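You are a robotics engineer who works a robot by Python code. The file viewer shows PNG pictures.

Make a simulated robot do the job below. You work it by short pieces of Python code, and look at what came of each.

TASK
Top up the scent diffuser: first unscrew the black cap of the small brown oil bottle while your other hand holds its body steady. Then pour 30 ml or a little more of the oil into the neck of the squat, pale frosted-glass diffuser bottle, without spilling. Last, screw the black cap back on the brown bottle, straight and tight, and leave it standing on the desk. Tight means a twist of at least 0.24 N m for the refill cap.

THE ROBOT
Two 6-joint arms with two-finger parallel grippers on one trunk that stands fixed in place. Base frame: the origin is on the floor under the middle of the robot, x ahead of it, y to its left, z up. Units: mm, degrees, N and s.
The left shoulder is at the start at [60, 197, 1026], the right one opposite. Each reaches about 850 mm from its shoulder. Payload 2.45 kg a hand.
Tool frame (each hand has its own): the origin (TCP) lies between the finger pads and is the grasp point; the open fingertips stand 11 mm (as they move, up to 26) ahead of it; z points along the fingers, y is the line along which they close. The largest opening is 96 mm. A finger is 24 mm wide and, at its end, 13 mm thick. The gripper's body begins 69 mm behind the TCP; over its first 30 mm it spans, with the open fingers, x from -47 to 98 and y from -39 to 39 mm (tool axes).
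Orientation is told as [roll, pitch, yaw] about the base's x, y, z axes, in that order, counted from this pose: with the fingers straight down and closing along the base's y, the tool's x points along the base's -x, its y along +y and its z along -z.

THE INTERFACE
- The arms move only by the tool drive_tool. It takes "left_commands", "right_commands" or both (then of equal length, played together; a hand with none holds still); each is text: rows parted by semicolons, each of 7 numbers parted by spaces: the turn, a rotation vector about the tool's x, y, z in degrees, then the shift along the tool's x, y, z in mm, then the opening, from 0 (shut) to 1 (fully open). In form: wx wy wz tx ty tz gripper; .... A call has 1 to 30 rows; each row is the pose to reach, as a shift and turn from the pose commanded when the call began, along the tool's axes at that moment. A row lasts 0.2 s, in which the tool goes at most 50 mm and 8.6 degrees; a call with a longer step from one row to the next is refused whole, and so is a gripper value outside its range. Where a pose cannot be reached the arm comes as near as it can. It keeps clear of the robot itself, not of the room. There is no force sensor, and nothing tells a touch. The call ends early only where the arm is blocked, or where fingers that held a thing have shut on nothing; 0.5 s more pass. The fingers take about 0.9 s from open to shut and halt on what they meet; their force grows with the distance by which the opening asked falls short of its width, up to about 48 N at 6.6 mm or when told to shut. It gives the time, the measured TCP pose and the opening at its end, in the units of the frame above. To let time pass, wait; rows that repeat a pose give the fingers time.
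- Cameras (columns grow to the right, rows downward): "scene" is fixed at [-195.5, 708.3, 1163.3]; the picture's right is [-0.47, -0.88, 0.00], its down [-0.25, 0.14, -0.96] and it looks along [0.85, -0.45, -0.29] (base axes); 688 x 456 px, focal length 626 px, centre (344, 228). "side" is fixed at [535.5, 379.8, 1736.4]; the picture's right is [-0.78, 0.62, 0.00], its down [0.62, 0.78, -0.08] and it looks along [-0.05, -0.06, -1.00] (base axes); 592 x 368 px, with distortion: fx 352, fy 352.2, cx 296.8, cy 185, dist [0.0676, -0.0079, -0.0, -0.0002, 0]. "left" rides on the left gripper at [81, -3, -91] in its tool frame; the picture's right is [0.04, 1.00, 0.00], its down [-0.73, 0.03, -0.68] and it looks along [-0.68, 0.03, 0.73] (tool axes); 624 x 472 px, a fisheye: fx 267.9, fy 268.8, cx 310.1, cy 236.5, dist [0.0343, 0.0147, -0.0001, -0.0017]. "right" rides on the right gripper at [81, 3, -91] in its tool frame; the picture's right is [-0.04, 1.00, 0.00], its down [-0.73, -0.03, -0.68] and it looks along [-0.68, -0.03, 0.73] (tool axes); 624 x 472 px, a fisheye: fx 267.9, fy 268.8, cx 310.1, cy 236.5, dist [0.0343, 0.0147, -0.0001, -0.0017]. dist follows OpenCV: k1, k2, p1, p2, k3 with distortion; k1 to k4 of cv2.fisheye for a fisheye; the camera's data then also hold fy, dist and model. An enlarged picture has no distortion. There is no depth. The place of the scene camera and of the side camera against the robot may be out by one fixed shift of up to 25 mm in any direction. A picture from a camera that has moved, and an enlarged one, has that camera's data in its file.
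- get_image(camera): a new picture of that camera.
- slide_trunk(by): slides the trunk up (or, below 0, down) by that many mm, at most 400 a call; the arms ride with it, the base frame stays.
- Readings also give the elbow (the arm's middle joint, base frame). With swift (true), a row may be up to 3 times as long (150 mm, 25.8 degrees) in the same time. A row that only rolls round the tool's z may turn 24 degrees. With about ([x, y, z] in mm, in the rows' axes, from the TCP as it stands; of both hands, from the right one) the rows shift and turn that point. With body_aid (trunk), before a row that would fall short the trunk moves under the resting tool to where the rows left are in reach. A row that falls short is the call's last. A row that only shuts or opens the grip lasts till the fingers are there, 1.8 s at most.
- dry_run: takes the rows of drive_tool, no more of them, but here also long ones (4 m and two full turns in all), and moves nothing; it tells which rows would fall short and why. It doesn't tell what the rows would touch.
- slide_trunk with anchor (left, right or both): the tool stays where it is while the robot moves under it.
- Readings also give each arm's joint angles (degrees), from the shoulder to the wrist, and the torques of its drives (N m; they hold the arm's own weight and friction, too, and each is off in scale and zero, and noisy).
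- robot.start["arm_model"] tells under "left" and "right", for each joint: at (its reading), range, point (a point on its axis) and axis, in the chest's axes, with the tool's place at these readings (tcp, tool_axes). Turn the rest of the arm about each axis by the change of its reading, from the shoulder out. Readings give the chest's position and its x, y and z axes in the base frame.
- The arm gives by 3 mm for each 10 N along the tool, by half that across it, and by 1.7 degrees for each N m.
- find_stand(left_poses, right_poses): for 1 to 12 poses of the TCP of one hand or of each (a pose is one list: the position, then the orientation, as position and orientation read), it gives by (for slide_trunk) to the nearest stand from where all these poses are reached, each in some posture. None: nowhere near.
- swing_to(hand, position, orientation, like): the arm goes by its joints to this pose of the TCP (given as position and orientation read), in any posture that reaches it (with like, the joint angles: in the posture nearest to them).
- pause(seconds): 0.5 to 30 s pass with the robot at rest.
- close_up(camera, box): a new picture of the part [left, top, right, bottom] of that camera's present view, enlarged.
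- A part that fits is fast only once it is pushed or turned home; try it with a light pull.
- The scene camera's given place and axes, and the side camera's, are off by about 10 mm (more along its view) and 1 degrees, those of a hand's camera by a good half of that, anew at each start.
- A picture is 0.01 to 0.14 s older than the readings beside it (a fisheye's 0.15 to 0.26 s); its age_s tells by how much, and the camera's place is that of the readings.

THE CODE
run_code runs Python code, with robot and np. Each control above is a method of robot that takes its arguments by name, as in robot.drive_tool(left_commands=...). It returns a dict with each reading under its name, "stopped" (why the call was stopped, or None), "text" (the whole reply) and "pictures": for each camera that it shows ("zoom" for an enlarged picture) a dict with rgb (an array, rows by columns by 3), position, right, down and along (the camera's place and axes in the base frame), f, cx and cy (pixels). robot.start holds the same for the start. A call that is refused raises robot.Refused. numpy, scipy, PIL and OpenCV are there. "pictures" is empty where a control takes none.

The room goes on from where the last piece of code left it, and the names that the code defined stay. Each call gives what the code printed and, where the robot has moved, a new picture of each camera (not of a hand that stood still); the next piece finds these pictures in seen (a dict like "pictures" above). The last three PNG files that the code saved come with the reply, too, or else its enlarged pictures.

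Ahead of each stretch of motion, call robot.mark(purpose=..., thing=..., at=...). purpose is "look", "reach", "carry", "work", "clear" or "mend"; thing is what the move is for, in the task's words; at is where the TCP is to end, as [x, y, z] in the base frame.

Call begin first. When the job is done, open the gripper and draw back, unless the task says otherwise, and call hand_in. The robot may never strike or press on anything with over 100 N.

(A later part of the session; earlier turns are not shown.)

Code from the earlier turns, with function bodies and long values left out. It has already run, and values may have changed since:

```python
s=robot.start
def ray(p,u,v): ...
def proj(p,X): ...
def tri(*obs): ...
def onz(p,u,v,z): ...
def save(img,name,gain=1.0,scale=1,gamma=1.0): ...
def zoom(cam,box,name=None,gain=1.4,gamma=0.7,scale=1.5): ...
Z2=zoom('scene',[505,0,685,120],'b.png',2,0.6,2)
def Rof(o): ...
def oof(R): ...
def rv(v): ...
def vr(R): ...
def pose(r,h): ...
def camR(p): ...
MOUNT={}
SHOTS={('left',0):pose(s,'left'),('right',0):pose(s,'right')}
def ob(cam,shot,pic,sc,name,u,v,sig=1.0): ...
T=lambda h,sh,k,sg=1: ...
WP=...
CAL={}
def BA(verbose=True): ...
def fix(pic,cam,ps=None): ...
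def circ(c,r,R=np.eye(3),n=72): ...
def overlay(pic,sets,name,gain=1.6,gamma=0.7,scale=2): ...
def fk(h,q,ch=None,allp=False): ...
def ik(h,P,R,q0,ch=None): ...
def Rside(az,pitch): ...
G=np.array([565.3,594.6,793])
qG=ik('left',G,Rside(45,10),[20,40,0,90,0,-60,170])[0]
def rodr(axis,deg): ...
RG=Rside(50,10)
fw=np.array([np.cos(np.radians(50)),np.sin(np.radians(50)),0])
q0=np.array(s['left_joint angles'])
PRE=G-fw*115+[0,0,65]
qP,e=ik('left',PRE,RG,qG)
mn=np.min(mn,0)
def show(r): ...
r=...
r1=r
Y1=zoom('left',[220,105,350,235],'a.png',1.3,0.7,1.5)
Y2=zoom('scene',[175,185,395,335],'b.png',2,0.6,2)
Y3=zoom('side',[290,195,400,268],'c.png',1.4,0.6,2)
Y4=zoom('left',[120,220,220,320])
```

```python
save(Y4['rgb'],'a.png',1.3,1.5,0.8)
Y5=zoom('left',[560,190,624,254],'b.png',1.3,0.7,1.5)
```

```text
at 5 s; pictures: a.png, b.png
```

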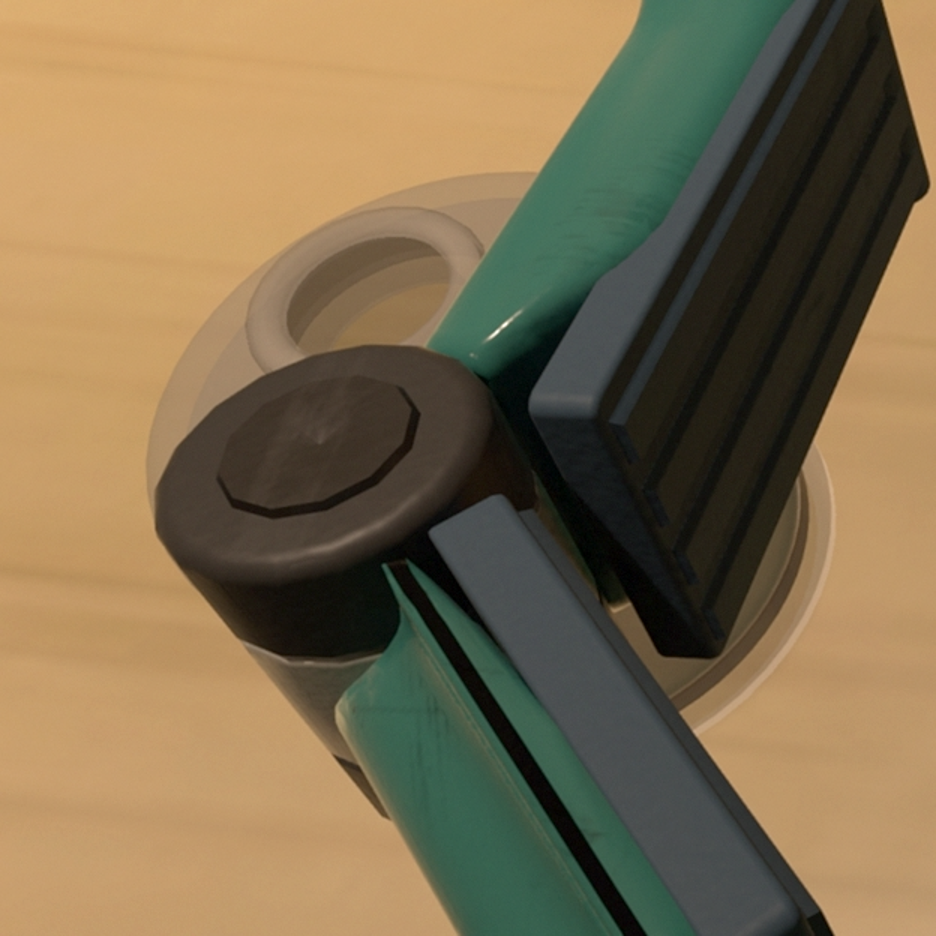

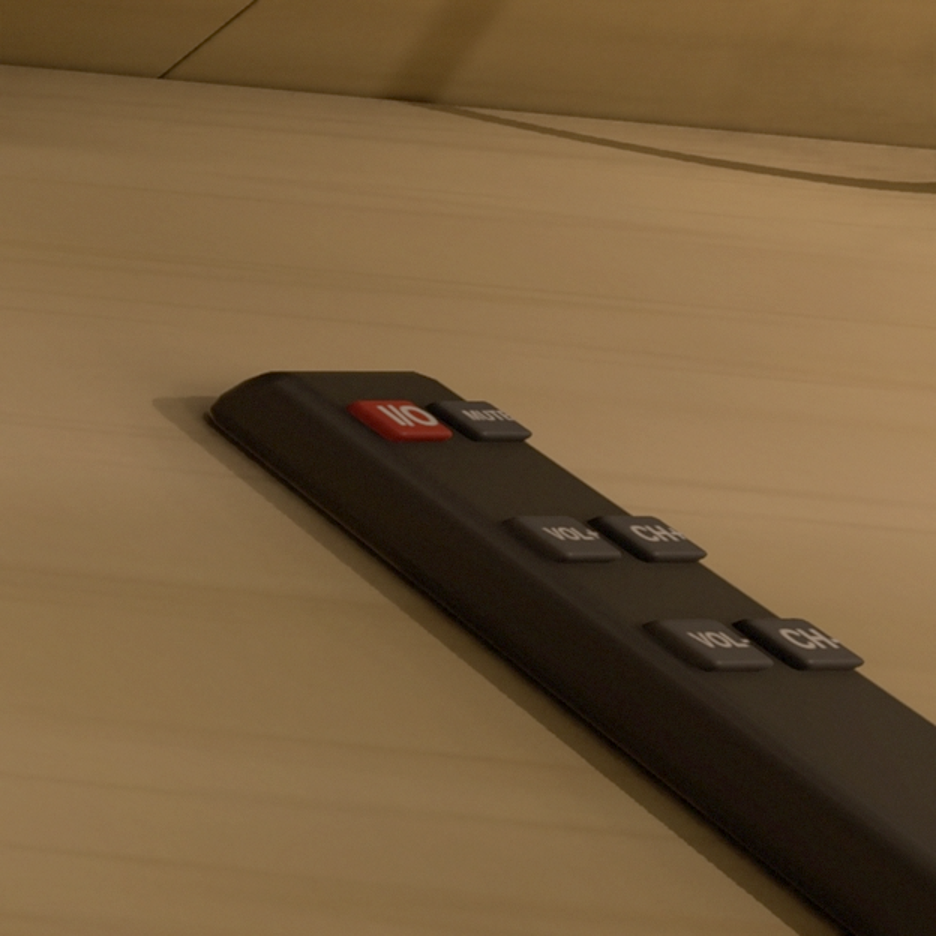

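```python
ob('left',1,Y1,1.5,'w:cap',655.5,241,1.5);ob('left',1,Y1,1.5,'w:reed1',186,602,1.5);ob('left',1,Y1,1.5,'w:reed2',316,262,1.5)
ob('left',1,Y4,1.5,'w:neck',368,301,4);ob('left',1,Y4,1.5,T('left',1,'kn',-1),320,440,1.5)
ob('left',1,Y5,1.5,'w:red',409,416,2);ob('left',1,Y5,1.5,'w:volm',718,641,2)
ob('scene',1,Y2,2,T('left',1,'kn',1),568,458,1.5);ob('scene',1,Y2,2,T('left',1,'kn',-1),334,681,1.5);ob('scene',1,Y2,2,T('left',1,'led'),763,456)
ob('scene',1,Y2,2,T('left',1,'tipn',1),335,501,2);ob('scene',1,Y2,2,T('left',1,'tipf',1),357,608,2)
ob('side',1,Y3,2,T('left',1,'kn',1),261,403);ob('side',1,Y3,2,T('left',1,'kn',-1),780,418);ob('side',1,Y3,2,T('left',1,'led'),510,162);ob('side',1,Y3,2,'w:neck',919,614)
BA()
bc=WP['cap'];zd=WP['spot'][2]
overlay(fix(Y1,'left',CAL['sh'][('left',1)]),[circ([bc[0],bc[1],z],r_,n=48) for z,r_ in[(zd,19),(zd+60,19),(bc[2],10.3),(bc[2]-12,10.3),(zd+64,15.5)]],'a.png',1.5)
```

```text
('c', 'scene') [ 14.25  -9.21 -27.07  -0.58  -0.12   0.27] +- [1.59 1.17 1.19 0.06 0.09 0.09]
('c', 'side') [-9.19 -3.47 -3.69  0.12  0.84 -0.1 ] +- [2.9  2.25 1.82 0.14 0.19 0.09]
('c', 'left') [ 4.64  0.2  -1.62  0.25 -0.37 -0.13] +- [0.46 0.23 0.62 0.07 0.09 0.08]
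('c', 'right') [-2.25  0.49  4.69  0.06 -0.26 -0.21] +- [0.46 0.32 0.63 0.1  0.13 0.11]
('s', ('left', 0)) [-0.15  0.32  0.32  0.01 -0.    0.03] +- [0.46 0.5  0.48 0.07 0.09 0.08]
('s', ('right', 0)) [ 0.24  0.12 -0.07  0.11 -0.01 -0.07] +- [0.55 0.58 0.5  0.09 0.1  0.1 ]
('s', ('left', 1)) [-0.09 -0.44 -0.22  0.02  0.05  0.  ] +- [0.5  0.54 0.55 0.09 0.09 0.08]
('t', 'kn') [ 13.49  61.01 -36.55] +- [0.41 0.26 0.57]
('t', 'knc') [ -0.01  61.02 -36.54] +- [0.1  0.28 0.58]
('t', 'led') [ 26.75   6.7  -97.97] +- [0.62 0.45 0.61]
('t', 'tipf') [-11.96  48.33   9.89] +- [0.34 0.31 0.55]
('t', 'tipn') [11.94 48.53 10.19] +- [0.33 0.28 0.54]
('t', 'rootf') [-11.88  49.93 -32.04] +- [0.56 0.42 0.6 ]
('w', 'red') [933.12 311.3  770.97] +- [1.8  0.86 1.25]
('w', 'volm') [895.1  260.27 770.56] +- [1.46 0.78 1.08]
('w', 'logo') [870.02 209.57 768.75] +- [1.46 0.78 1.1 ]
('w', 'spot') [1059.41  -80.61  751.54] +- [2.46 1.33 1.08]
('w', 'coaster') [1136.36   79.91  756.09] +- [2.67 1.16 1.56]
('w', 'reed1') [528.22 670.14 753.24] +- [0.77 0.91 1.03]
('w', 'reed2') [603.1  745.26 753.23] +- [0.94 1.12 1.03]
('w', 'cap') [566.12 595.42 843.42] +- [0.76 0.79 0.85]
('w', 'neck') [417.98 591.11 810.95] +- [0.64 0.71 0.93]
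cost 17.83288963571154 []
at 5 s; pictures: a.png
```

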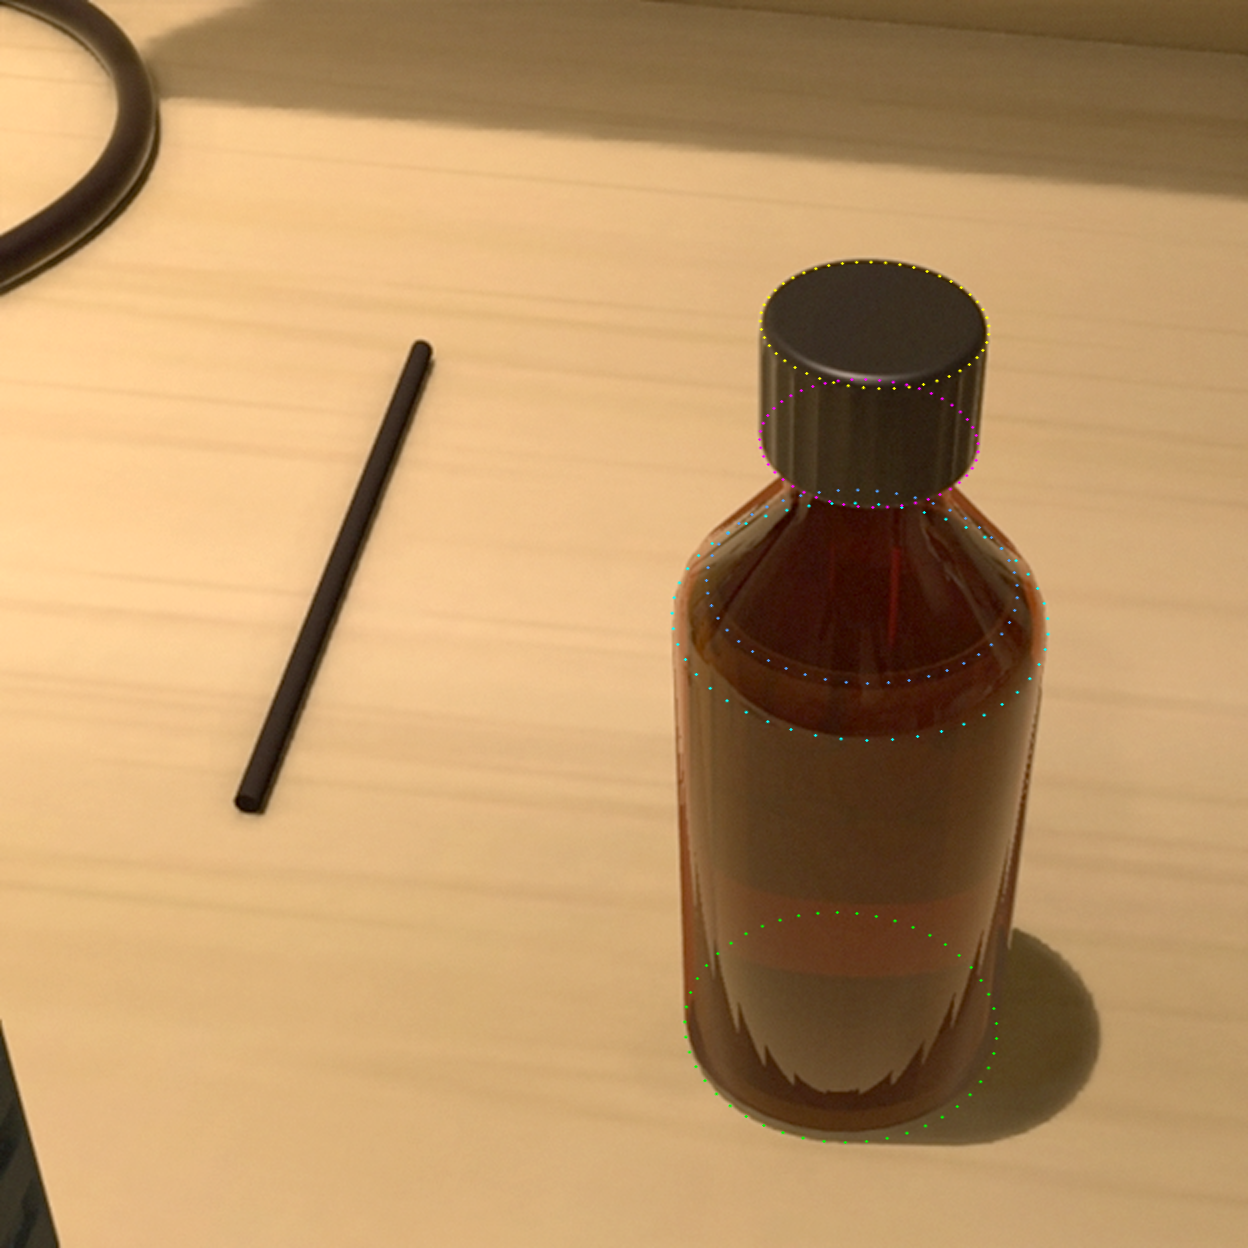

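```python
CMD={'left':[PRE.copy(),RG.copy(),1.0],'right':[np.array([438.6,11.6,1060.3]),Rof([0,0,0]),1.0]}
LOG=[]
def rowtxt(h,path):
    p0,Rr,_=CMD[h];out=[]
    for p,R,g in path:
        out.append(' '.join('%.3f'%x for x in np.r_[vr(Rr.T@R),Rr.T@(np.array(p)-p0)])+' %.4f'%g)
    return '; '.join(out)
def args(left,right):
    k={}
    if left: k['left_commands']=rowtxt('left',left)
    if right: k['right_commands']=rowtxt('right',right)
    return k
def dry(left=None,right=None):
    d=robot.dry_run(**args(left,right));print(d['text']);return d
def go(left=None,right=None,quiet=False,**kw):
    global r
    r=robot.drive_tool(**args(left,right),**kw);LOG.append({k:v for k,v in r.items() if k!='pictures'})
    for h,pa in(('left',left),('right',right)):
        if pa: CMD[h]=[np.array(pa[-1][0],float),pa[-1][1].copy(),pa[-1][2]]
    if not quiet or r['stopped']:
        show(r)
        for h in('left','right'):
            p,R=pose(r,h);print(h,'off',p-CMD[h][0],vr(R@CMD[h][1].T))
    if r['stopped']: print(r['text']);raise RuntimeError('stopped')
    return r
def ease(n): 
    t=np.arange(1,n+1)/n;return t*t*(3-2*t)
def bez(P,t):
    P=[np.array(p,float) for p in P]
    while len(P)>1: P=[a*(1-t)+b*t for a,b in zip(P,P[1:])]
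    return P[0]
def slerp(Ra,Rb,t): return rv(vr(Rb@Ra.T)*t)@Ra
G=np.array([bc[0],bc[1],795.0])-fw*4
path=[(bez([PRE,PRE+fw*25-[0,0,35],G-fw*50+[0,0,3],G],t),RG,1-0.36*min(1,t*1.5)) for t in ease(9)]
d=dry(path)
go(path)
X1=zoom('left',[200,40,420,300],'a.png',1.3,0.7,1.5)
X2=zoom('scene',[90,240,330,400],'b.png',2,0.6,2)
```

```text
every row is in reach
t 6.9 stopped None
left [564.3, 591.8, 794.9] [-0.5, 80.1, -130.5] w 61.5 q [37.5, 59.2, 0.0, 95.7, 13.6, -71.3, 161.4] tq [-4.76, -13.74, 0.11, -4.64, -0.57, -1.15, 0.0]
right [439.2, 12.0, 1059.9] [-0.1, 0.1, 0.0] w 96.1 q [-36.8, 31.1, 0.0, 86.1, -16.4, 75.8, 42.7] tq [-3.39, -11.7, -0.4, -5.69, 0.09, -0.17, -0.05]
chest [1.1, -0.2, 1023.8]
left off [ 0.75 -0.56 -0.1 ] [ 0.13  0.   -0.01]
right off [ 0.6  0.4 -0.4] [-0.1  0.1  0. ]
at 7 s; pictures: scene, left, side, a.png, b.png
```

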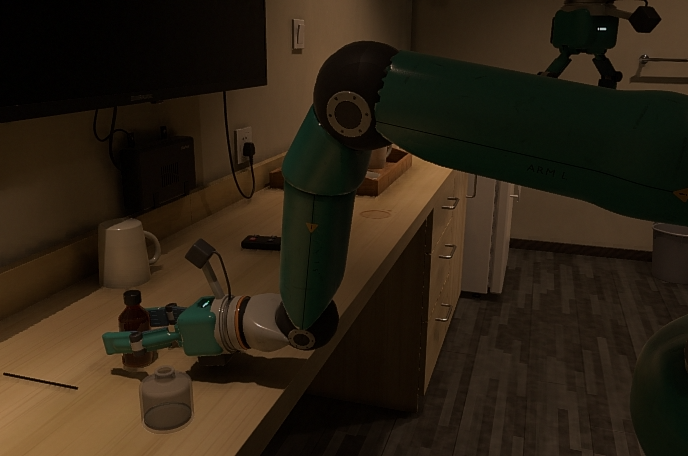

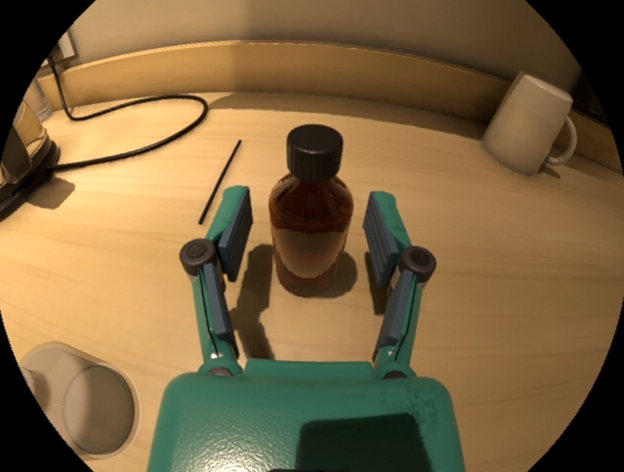

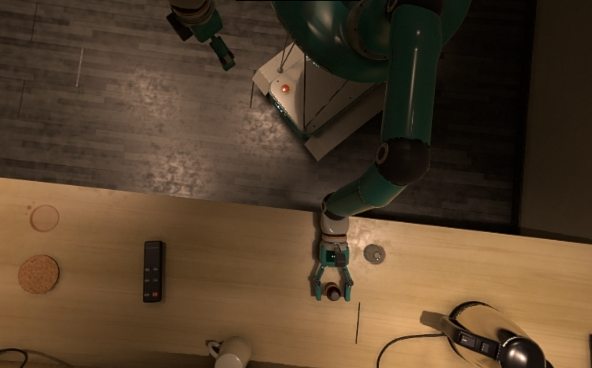

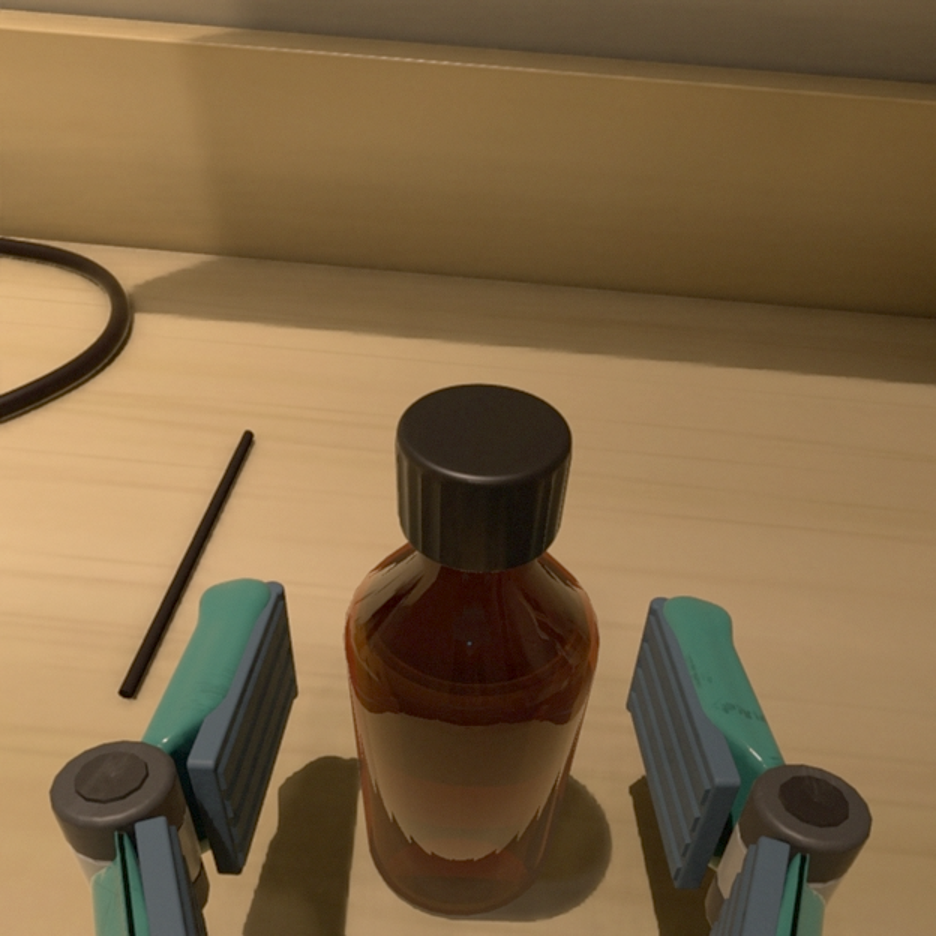

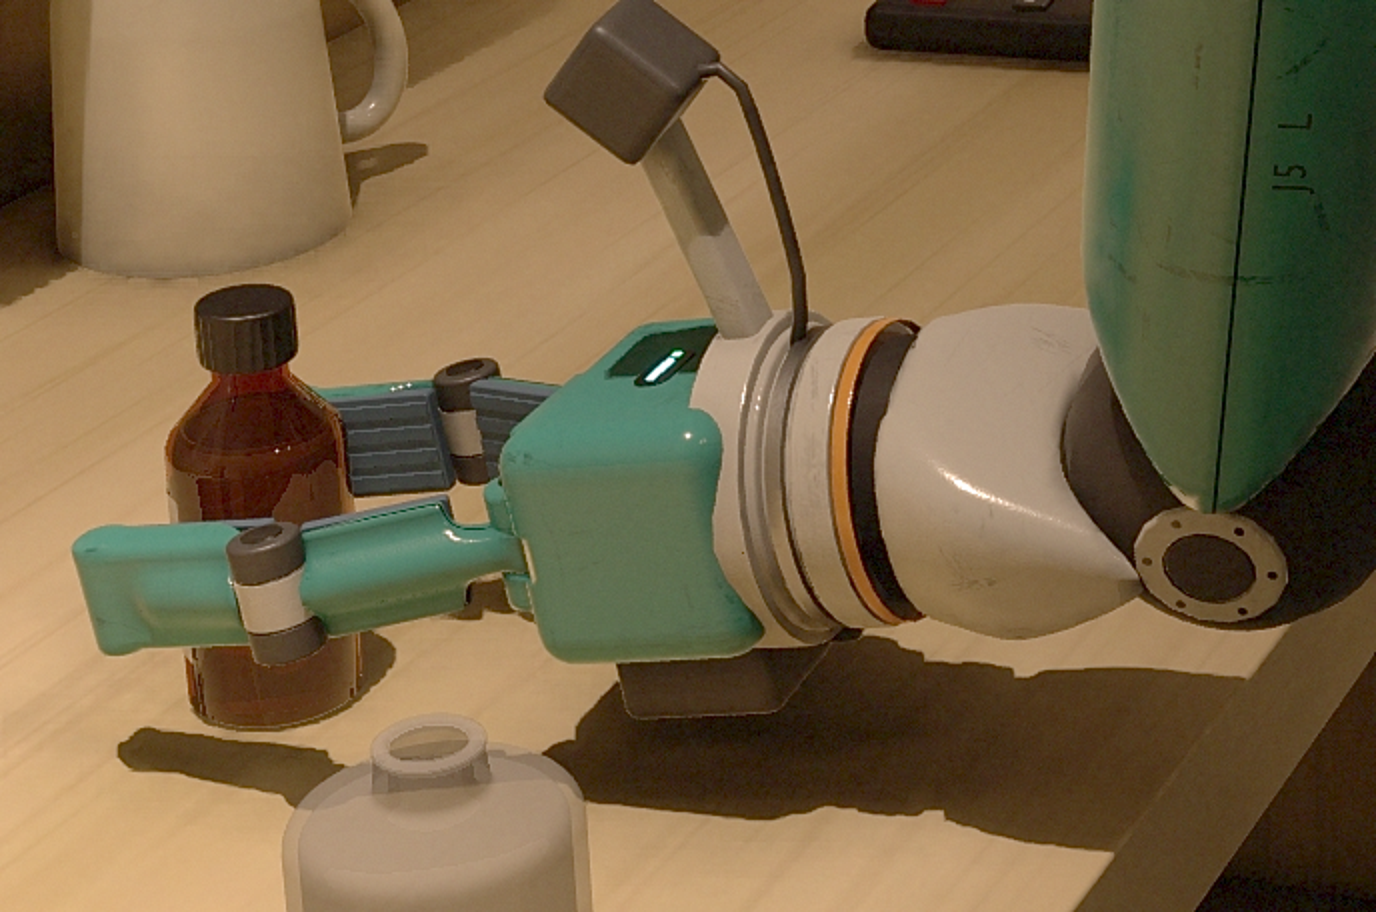

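```python
r2=r;SHOTS[('left',2)]=pose(r2,'left')
X3=zoom('left',[5,330,150,470],'a.png',1.3,1.2,1.5)
ob('left',2,X1,1.5,'w:cap',484,432,2);ob('left',2,X1,1.5,'w:reed1',128,692,2);ob('left',2,X1,1.5,'w:reed2',248,434,2)
ob('scene',2,X2,2,T('left',2,'led'),677,355)
go([(G,RG,0.0)])
X4=zoom('left',[200,40,420,300],'b.png',1.3,0.7,1.5)
X5=zoom('scene',[80,284,200,374],'c.png',2.5,0.7,2)
```

```text
t 7.8 stopped None
left [564.2, 591.7, 795.7] [-1.3, 80.1, -131.4] w 35.7 q [37.5, 59.1, 0.0, 95.9, 13.7, -71.3, 161.3] tq [-5.22, -13.28, -0.02, -4.62, -0.53, -1.04, -0.01]
right [439.0, 11.9, 1060.0] [-0.1, 0.1, 0.0] w 96.1 q [-36.8, 31.1, 0.0, 86.1, -16.4, 75.8, 42.7] tq [-2.93, -12.47, -0.43, -5.72, 0.09, -0.16, -0.02]
chest [0.9, -0.4, 1023.9]
left off [ 0.65 -0.66  0.7 ] [ 0.22  0.11 -0.12]
right off [ 0.4  0.3 -0.3] [-0.1  0.1  0. ]
at 8 s; pictures: scene, left, side, a.png, b.png, c.png
```

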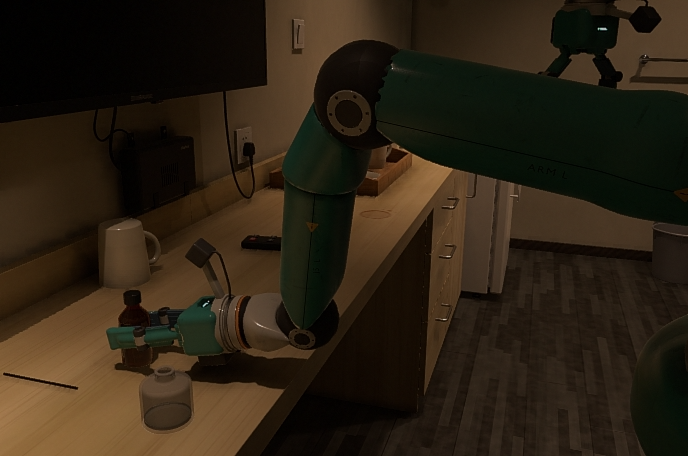

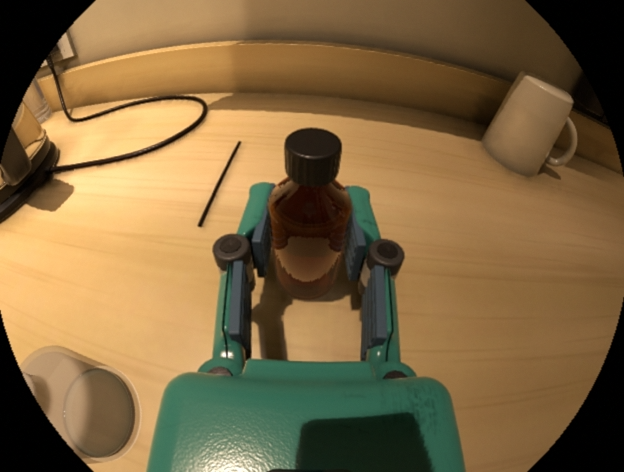

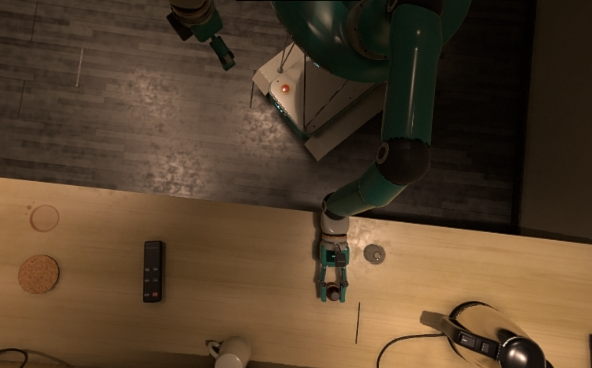

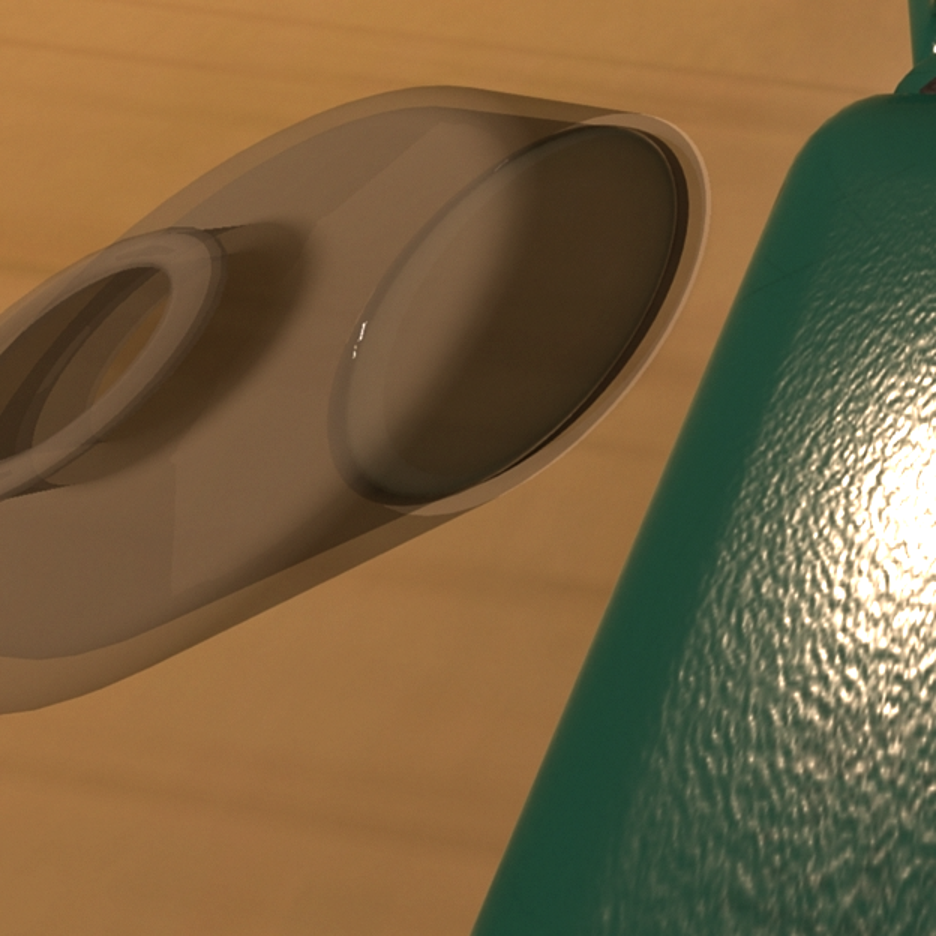

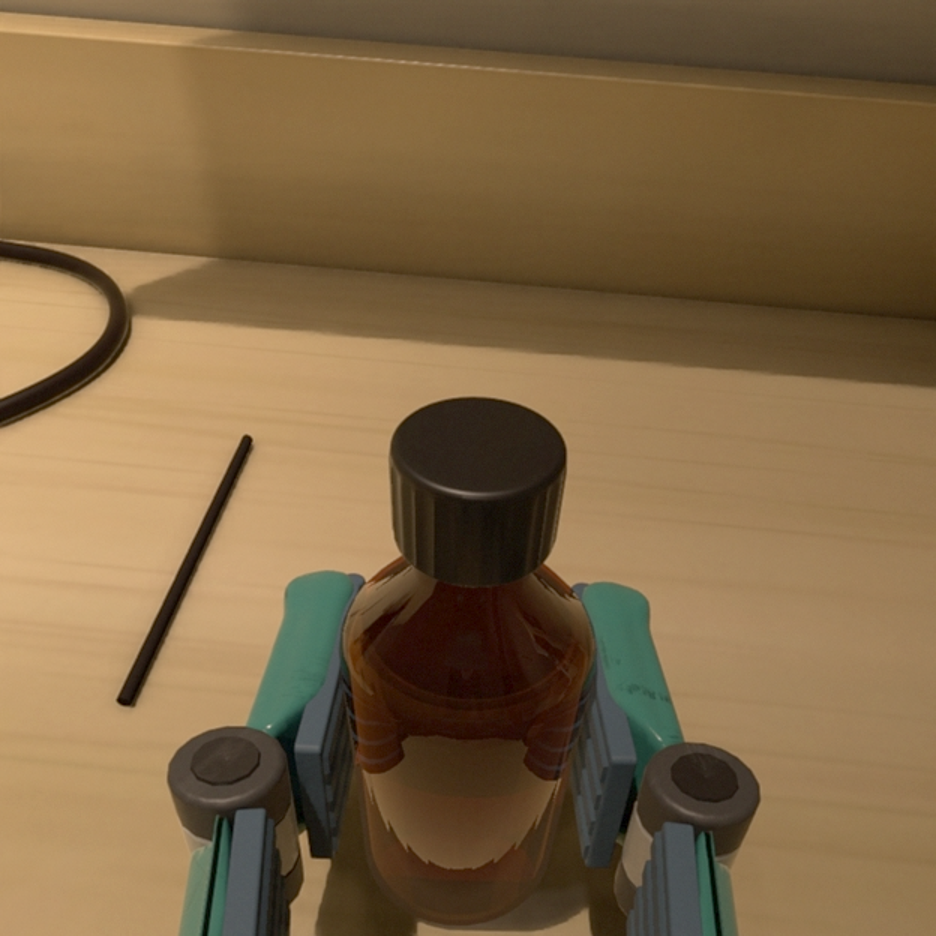

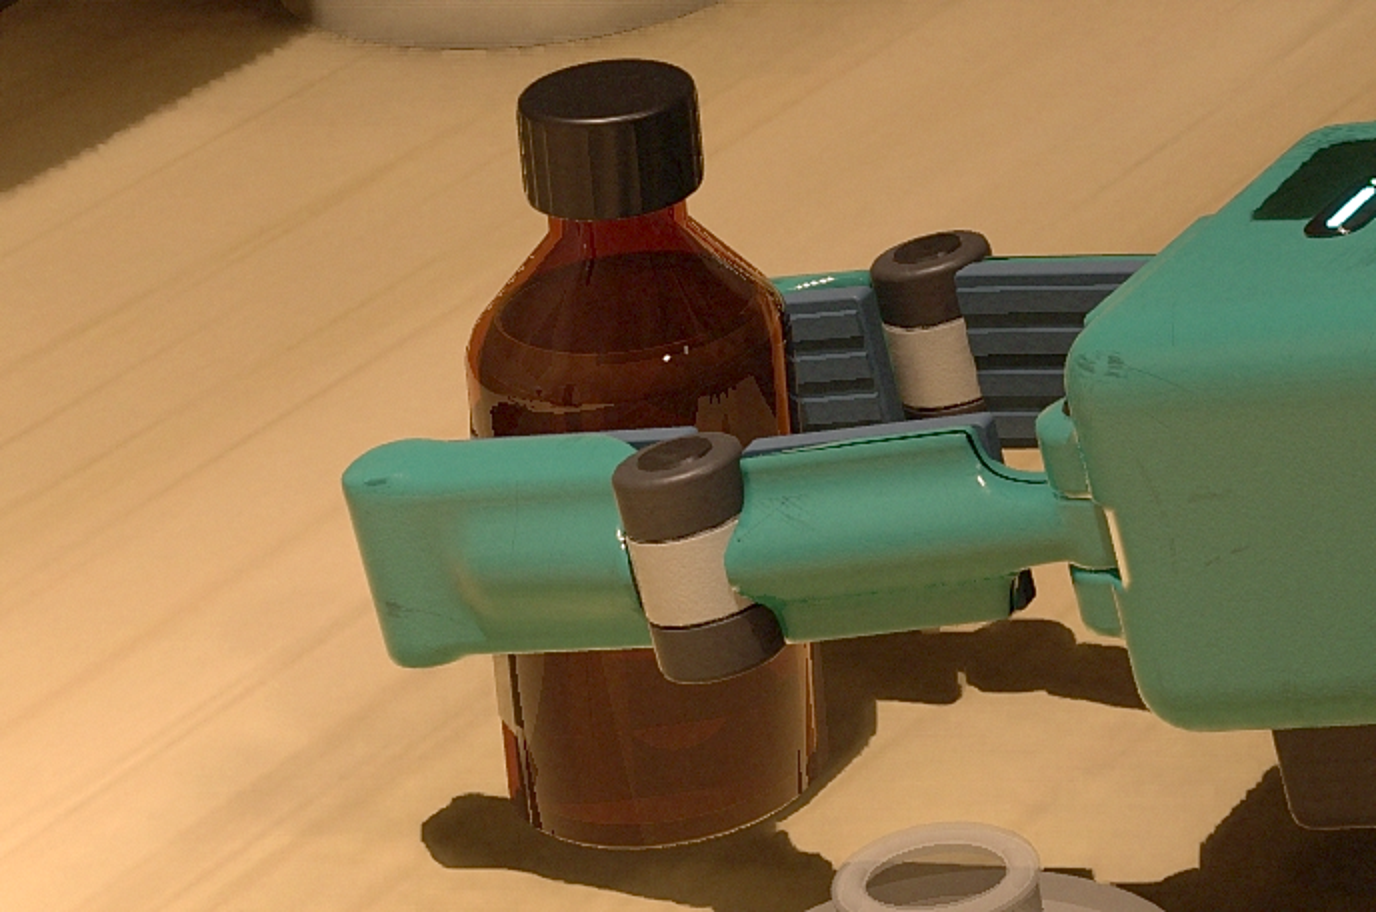

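```python
r3=r
BA(False);print(WP['cap'],WP['neck'],WP['spot'],CAL[('c','left')],CAL[('s',('left',2))])
def ontool(pic,cam,sc,u,v,ps,axis,val,cps=None):
    o,d=ray(fix(pic,cam,cps),(u+.5)/sc-.5,(v+.5)/sc-.5);p,R=ps;o=R.T@(o-p);d=R.T@d
    return o+d*(val-o[axis])/d[axis]
print('right cam low',ontool(Z2,'scene',2,1012,246,CAL['sh'][('right',0)],1,16),ontool(Z2,'scene',2,1105,128,CAL['sh'][('right',0)],1,16))
print('left cam',[ontool(Y2,'scene',2,u,v,CAL['sh'][('left',1)],1,y) for u,v,y in[(735,38,10),(706,70,-15),(638,150,-15)]])
def spheres(h,q):
    P,R,pts,ax=fk(h,q,allp=True);S=[]
    for t in np.linspace(0,1,12): S.append((*(pts[1]*(1-t)+pts[3]*t),60,0))
    w=pts[5];fa=pts[4]-w;fa/=np.linalg.norm(fa)
    for t in np.linspace(0,260,14): S.append((*(w+fa*t),47,1))
    for z in(-200,-175,-150,-125,-105): S.append((*(P+R@[0,0,z]),46,2))
    S.append((*(P+R@([95,-3,-103] if h=='left' else [89,3,-97])),22,3))
    return np.array(S)
def clear(ql,qr):
    a,b=spheres('left',ql),spheres('right',qr)
    D=np.linalg.norm(a[:,None,:3]-b[None,:,:3],axis=2)-a[:,None,3]-b[None,:,3]
    D2=D.copy();D2[-1,:]=999
    i,j=np.unravel_index(D2.argmin(),D.shape);return round(D2[i,j]),int(a[i,4]),int(b[j,4]),round(D[-1].min())
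for P,az in(([525,100,860],-10),([550,90,860],-10),([550,90,840],-20),([560,60,860],-20),([540,100,850],-30),([560,80,820],-15)):
    P=np.array(P,float);ql,e=ik('left',P,Rside(az,10),qG);qr,e2=ik('right',P+[4,0,61],Rof([0,0,0]),s['right_joint angles'])
    c=[clear(ql,np.r_[qr[:6],j]) for j in range(-170,171,10)]
    print(P,az,ql,e,qr,e2,min(c),min(x[3] for x in c),'elbow',fk('left',ql,allp=True)[2][3],ik('right',P+[4,0,130],Rof([0,0,0]),qr))
```

```text
[566.9  595.68 843.46] [418.61 591.34 810.84] [1060.82  -81.83  751.18] [ 4.6   0.27 -1.89  0.25 -0.36 -0.1 ] [-1.11 -0.06 -0.25  0.03  0.03  0.03]
right cam low [ 92.21  16.   -92.38] [ 105.93   16.   -109.45]
left cam [array([ 105.46,   10.  , -106.7 ]), array([ 105.03,  -15.  , -108.99]), array([ 92.09, -15.  , -93.68])]
[525. 100. 860.] -10 [ -2.72  58.9    0.   139.28  -3.15 -95.31 158.73] 0.0 [-34.3   60.52   0.    62.59 -17.59  69.47  42.34] 0.0 (35, 1, 3, 10) 3 elbow [ 365.11  232.08 1164.33] (array([-36.22,  58.16,   0.  ,  53.81, -16.26,  80.62,  40.69]), 0.0)
[550.  90. 860.] -10 [ -4.43  58.82   0.   134.17  -1.47 -90.15 159.4 ] 0.0 [-32.15  63.62   0.    55.05 -17.64  73.14  39.07] 0.0 (47, 1, 3, 6) 3 elbow [ 364.36  223.72 1167.81] (array([-34.07,  62.2 ,   0.  ,  44.65, -16.55,  84.96,  37.27]), 0.0)
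[550.  90. 840.] -20 [  4.05  59.86   0.   131.69 -18.83 -84.71 156.54] 0.0 [-31.58  64.63   0.    56.92 -18.06  70.26  39.5 ] 0.0 (61, 1, 3, 6) 3 elbow [ 367.04  264.33 1147.09] (array([-33.53,  62.21,   0.  ,  48.45, -16.8 ,  81.16,  37.87]), 0.0)
[560.  60. 860.] -20 [ -2.9   58.12   0.   130.64 -12.2  -82.36 158.47] 0.0 [-29.25  61.34   0.    57.8  -18.33  71.91  36.7 ] 0.0 (65, 1, 3, 3) 3 elbow [ 363.11  232.71 1168.47] (array([-31.26,  59.56,   0.  ,  48.1 , -17.14,  83.41,  34.91]), 0.0)
[540. 100. 850.] -30 [ 11.39  55.01   0.   131.77 -35.48 -76.07 157.49] 0.0 [-33.18  63.67   0.    57.71 -17.67  70.82  40.83] 0.0 (73, 2, 3, 3) 3 elbow [ 349.28  307.35 1158.53] (array([-35.1 ,  61.52,   0.  ,  48.7 , -16.44,  82.01,  39.16]), 0.0)
[560.  80. 820.] -15 [  0.11  65.19   0.   127.94 -10.46 -88.38 157.55] 0.0 [-29.69  66.3    0.    56.56 -18.66  68.5   38.33] 0.0 (53, 1, 3, 4) 3 elbow [ 379.26  234.49 1126.94] (array([-31.68,  63.24,   0.  ,  49.43, -17.29,  78.74,  36.8 ]), 0.0)
at 8 s; pictures: none, as the robot has not moved
```

```python
PM=np.array([540,90,845.]);AZM=-25;RM=Rside(AZM,10)
capT=RG.T@(WP['cap']-np.array([564.2,591.7,795.7]));capT[1]=0;print('cap in left tool',capT)
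capW=PM+RM@capT;print(capW)
YAW0=-112
PR0=CMD['right'][0].copy();PR1=capW+[0,0,38]
n=24;L=[];Rr=[]
for t in ease(n):
    ta=np.clip((t-0.04)/0.96,0,1)
    L.append((bez([G,G+[0,0,90],[610,420,850],[570,230,845],PM],t),Rside(50+(AZM-50)*ta**1.2,10),0.0))
    Rr.append((bez([PR0,[500,50,1060],PR1+[0,0,70],PR1],t),Rof([0,0,YAW0*t]),1-0.56*min(1,t*1.3)))
ql=np.array(r['left_joint angles']);qr=np.array(r['right_joint angles'])
for i,(l,x) in enumerate(zip(L,Rr)):
    ql,e=ik('left',l[0],l[1],ql);qr,e2=ik('right',x[0],x[1],qr)
    if i%2: print(l[0],ql,e,qr[6].round(),e2,clear(ql,qr))
d=dry(L,Rr)
```

```text
cap in left tool [47.86  0.   -3.58]
[544.33  87.98 892.76]
[563.65 591.96 801.8 ] [ 37.42  58.08   0.    96.64  13.82 -70.86 161.31] 0.0 45.0 0.0 (264, 0, 3, 509)
[564.87 586.93 817.8 ] [ 36.92  55.41   0.    99.13  13.01 -70.3  161.25] 0.0 51.0 0.0 (257, 0, 3, 492)
[568.46 569.42 835.2 ] [ 36.47  52.06   0.   103.41   8.86 -69.83 162.  ] 0.0 59.0 0.0 (249, 0, 3, 462)
[574.06 533.24 847.91] [ 35.19  49.35   0.   108.91   3.33 -70.64 162.9 ] 0.0 70.0 0.0 (240, 0, 3, 406)
[579.28 477.23 853.69] [ 32.76  48.     0.   115.15  -2.6  -73.1  163.23] 0.0 82.0 0.0 (230, 0, 3, 328)
[581.11 405.74 853.75] [ 29.15  48.28   0.   121.36  -8.19 -76.67 162.51] 0.0 96.0 0.0 (205, 1, 3, 244)
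[577.69 326.95 850.96] [ 24.57  49.98   0.   126.66 -13.08 -80.27 160.81] 0.0 109.0 0.0 (175, 1, 3, 166)
[569.46 250.24 847.95] [ 19.48  52.4    0.   130.42 -17.2  -82.8  158.78] 0.0 122.0 0.0 (157, 1, 3, 110)
[558.88 183.74 846.01] [ 14.57  54.75   0.   132.49 -20.64 -83.72 157.14] 0.0 134.0 0.0 (150, 1, 3, 86)
[549.07 133.01 845.2 ] [ 10.56  56.48   0.   133.18 -23.47 -83.26 156.25] 0.0 143.0 0.0 (131, 2, 2, 74)
[542.38 101.13 845.01] [  7.98  57.47   0.   133.12 -25.51 -82.28 155.98] 0.0 150.0 0.0 (117, 2, 2, 57)
[540.  90. 845.] [  7.08  57.79   0.   132.98 -26.31 -81.78 155.96] 0.0 152.0 0.0 (112, 2, 2, 52)
every row is in reach
at 8 s; pictures: scene, side
```

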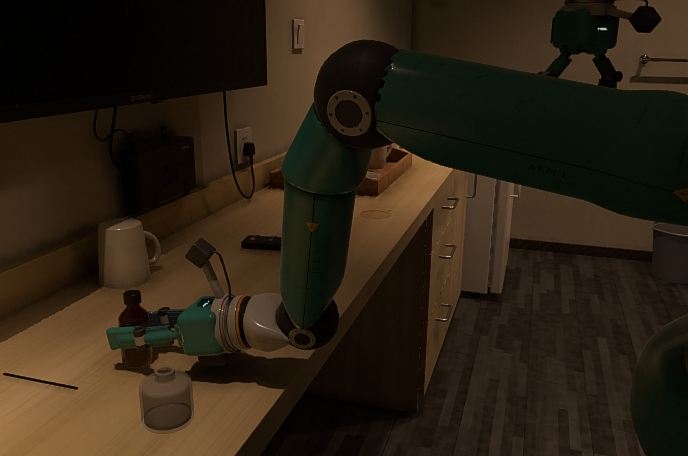

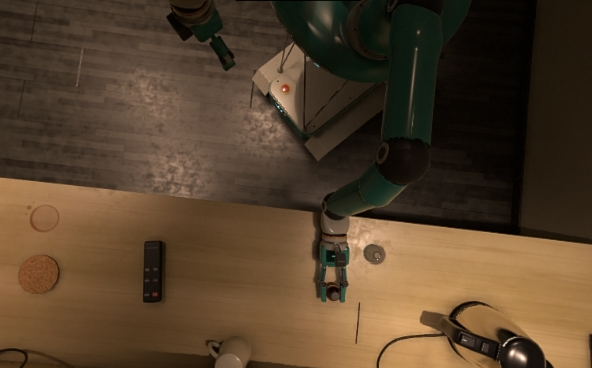

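```python
robot.mark(purpose='carry',thing='small brown oil bottle',at=PM.tolist())
go(L,Rr)
r4=r
W1=zoom('left',[210,10,420,230],'a.png',1.6,0.6,1.5)
W2=zoom('right',[220,110,410,300],'b.png',1.6,0.6,1.5)
```

```text
t 9.8 stopped stopped in row 9 (left hand): the held thing left the tool; the commanded pose is now the measured one
left [573.7, 532.7, 847.4] [0.3, 79.8, -142.0] w 21.0 q [34.8, 49.3, 0.0, 109.1, 4.3, -70.7, 162.8] tq [-4.73, -13.63, -0.14, -4.66, -0.65, -1.36, 0.06]
right [482.3, 39.0, 1050.9] [-0.1, 0.2, -28.5] w 73.9 q [-36.1, 40.7, 0.0, 72.6, -16.2, 79.4, 69.5] tq [-3.81, -15.0, -0.26, -5.34, 0.2, -0.29, -0.01]
chest [1.4, -0.1, 1023.8]
left off [ 33.7 442.7   2.4] [-0.08  0.2  62.7 ]
right off [-62.03 -48.98 120.14] [ 0.17  0.18 83.5 ]
t: 9.8
left_position: [573.7, 532.7, 847.4]
left_orientation: [0.3, 79.8, -142.0]
left_gripper_width: 21.0
left_joint angles: [34.8, 49.3, 0.0, 109.1, 4.3, -70.7, 162.8]
left_joint torques: [-4.73, -13.63, -0.14, -4.66, -0.65, -1.36, 0.06]
left_elbow: [287.9, 409.1, 1154.2]
right_position: [482.3, 39.0, 1050.9]
right_orientation: [-0.1, 0.2, -28.5]
right_gripper_width: 73.9
right_joint angles: [-36.1, 40.7, 0.0, 72.6, -16.2, 79.4, 69.5]
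right_joint torques: [-3.81, -15.0, -0.26, -5.34, 0.2, -0.29, -0.01]
right_elbow: [256.3, -141.5, 1291.8]
left joints allow a turn about the tool's z of: [330.0, -10.0]
right joints allow a turn about the tool's z of: [100.0, -240.0]
trunk travel left (down, up): [-501.0, 89.0]
chest position: [1.4, -0.1, 1023.8]
chest axes: [[1.0, 0.0, -0.001], [0.0, 1.0, -0.0002], [0.001, 0.0002, 1.0]]
stopped in row 9 (left hand): the held thing left the tool; the commanded pose is now the measured one
Traceback (most recent call last):
  File "code21", line 3, in <module>
    go(L,Rr)
    ~~^^^^^^
  File "code17", line 25, in go
    if r['stopped']: print(r['text']);raise RuntimeError('stopped')
                                      ^^^^^^^^^^^^^^^^^^^^^^^^^^^^^
RuntimeError: stopped
at 10 s; pictures: scene, right, left, side
```

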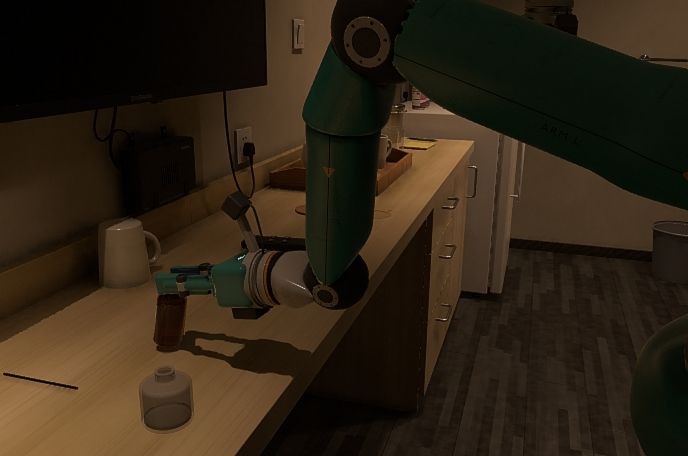

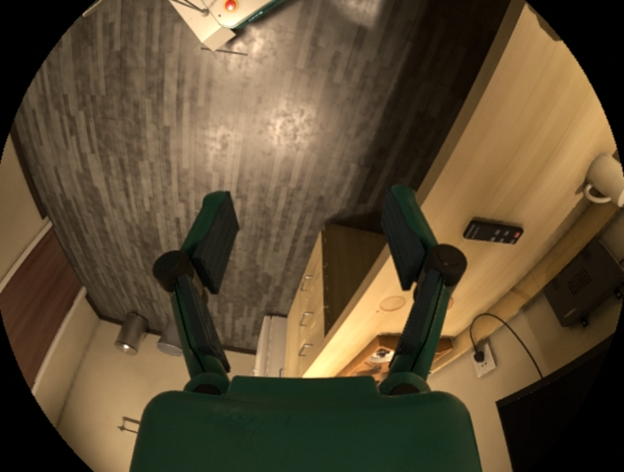

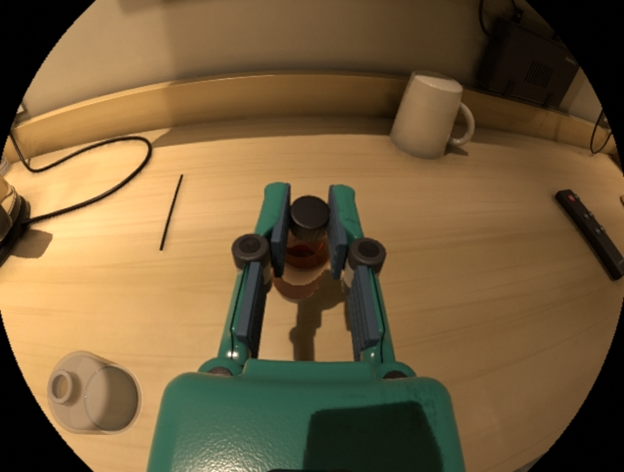

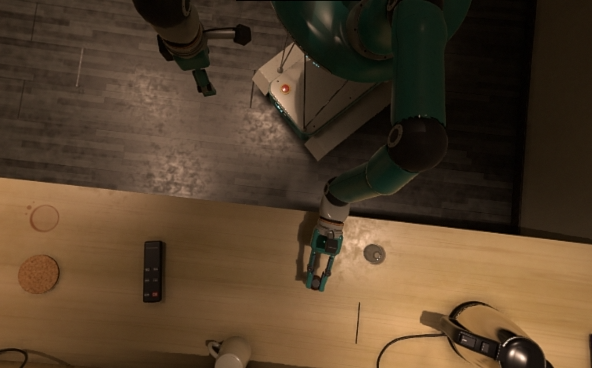

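```python
r4=r
for h in('left','right'):
    p,R=pose(r,h);CMD[h]=[p,R,0.0 if h=='left' else r['right_gripper_width']/96]
W1=zoom('left',[235,165,385,315],'a.png',1.6,0.6,1.5)
W2=zoom('scene',[110,255,275,365],'b.png',2.2,0.6,2)
W3=zoom('side',[275,245,365,305],'c.png',1.6,0.6,2)
g=robot.get_image(camera='left');print(g['text'])
```

```text
taken
at 10 s; pictures: a.png, b.png, c.png
```

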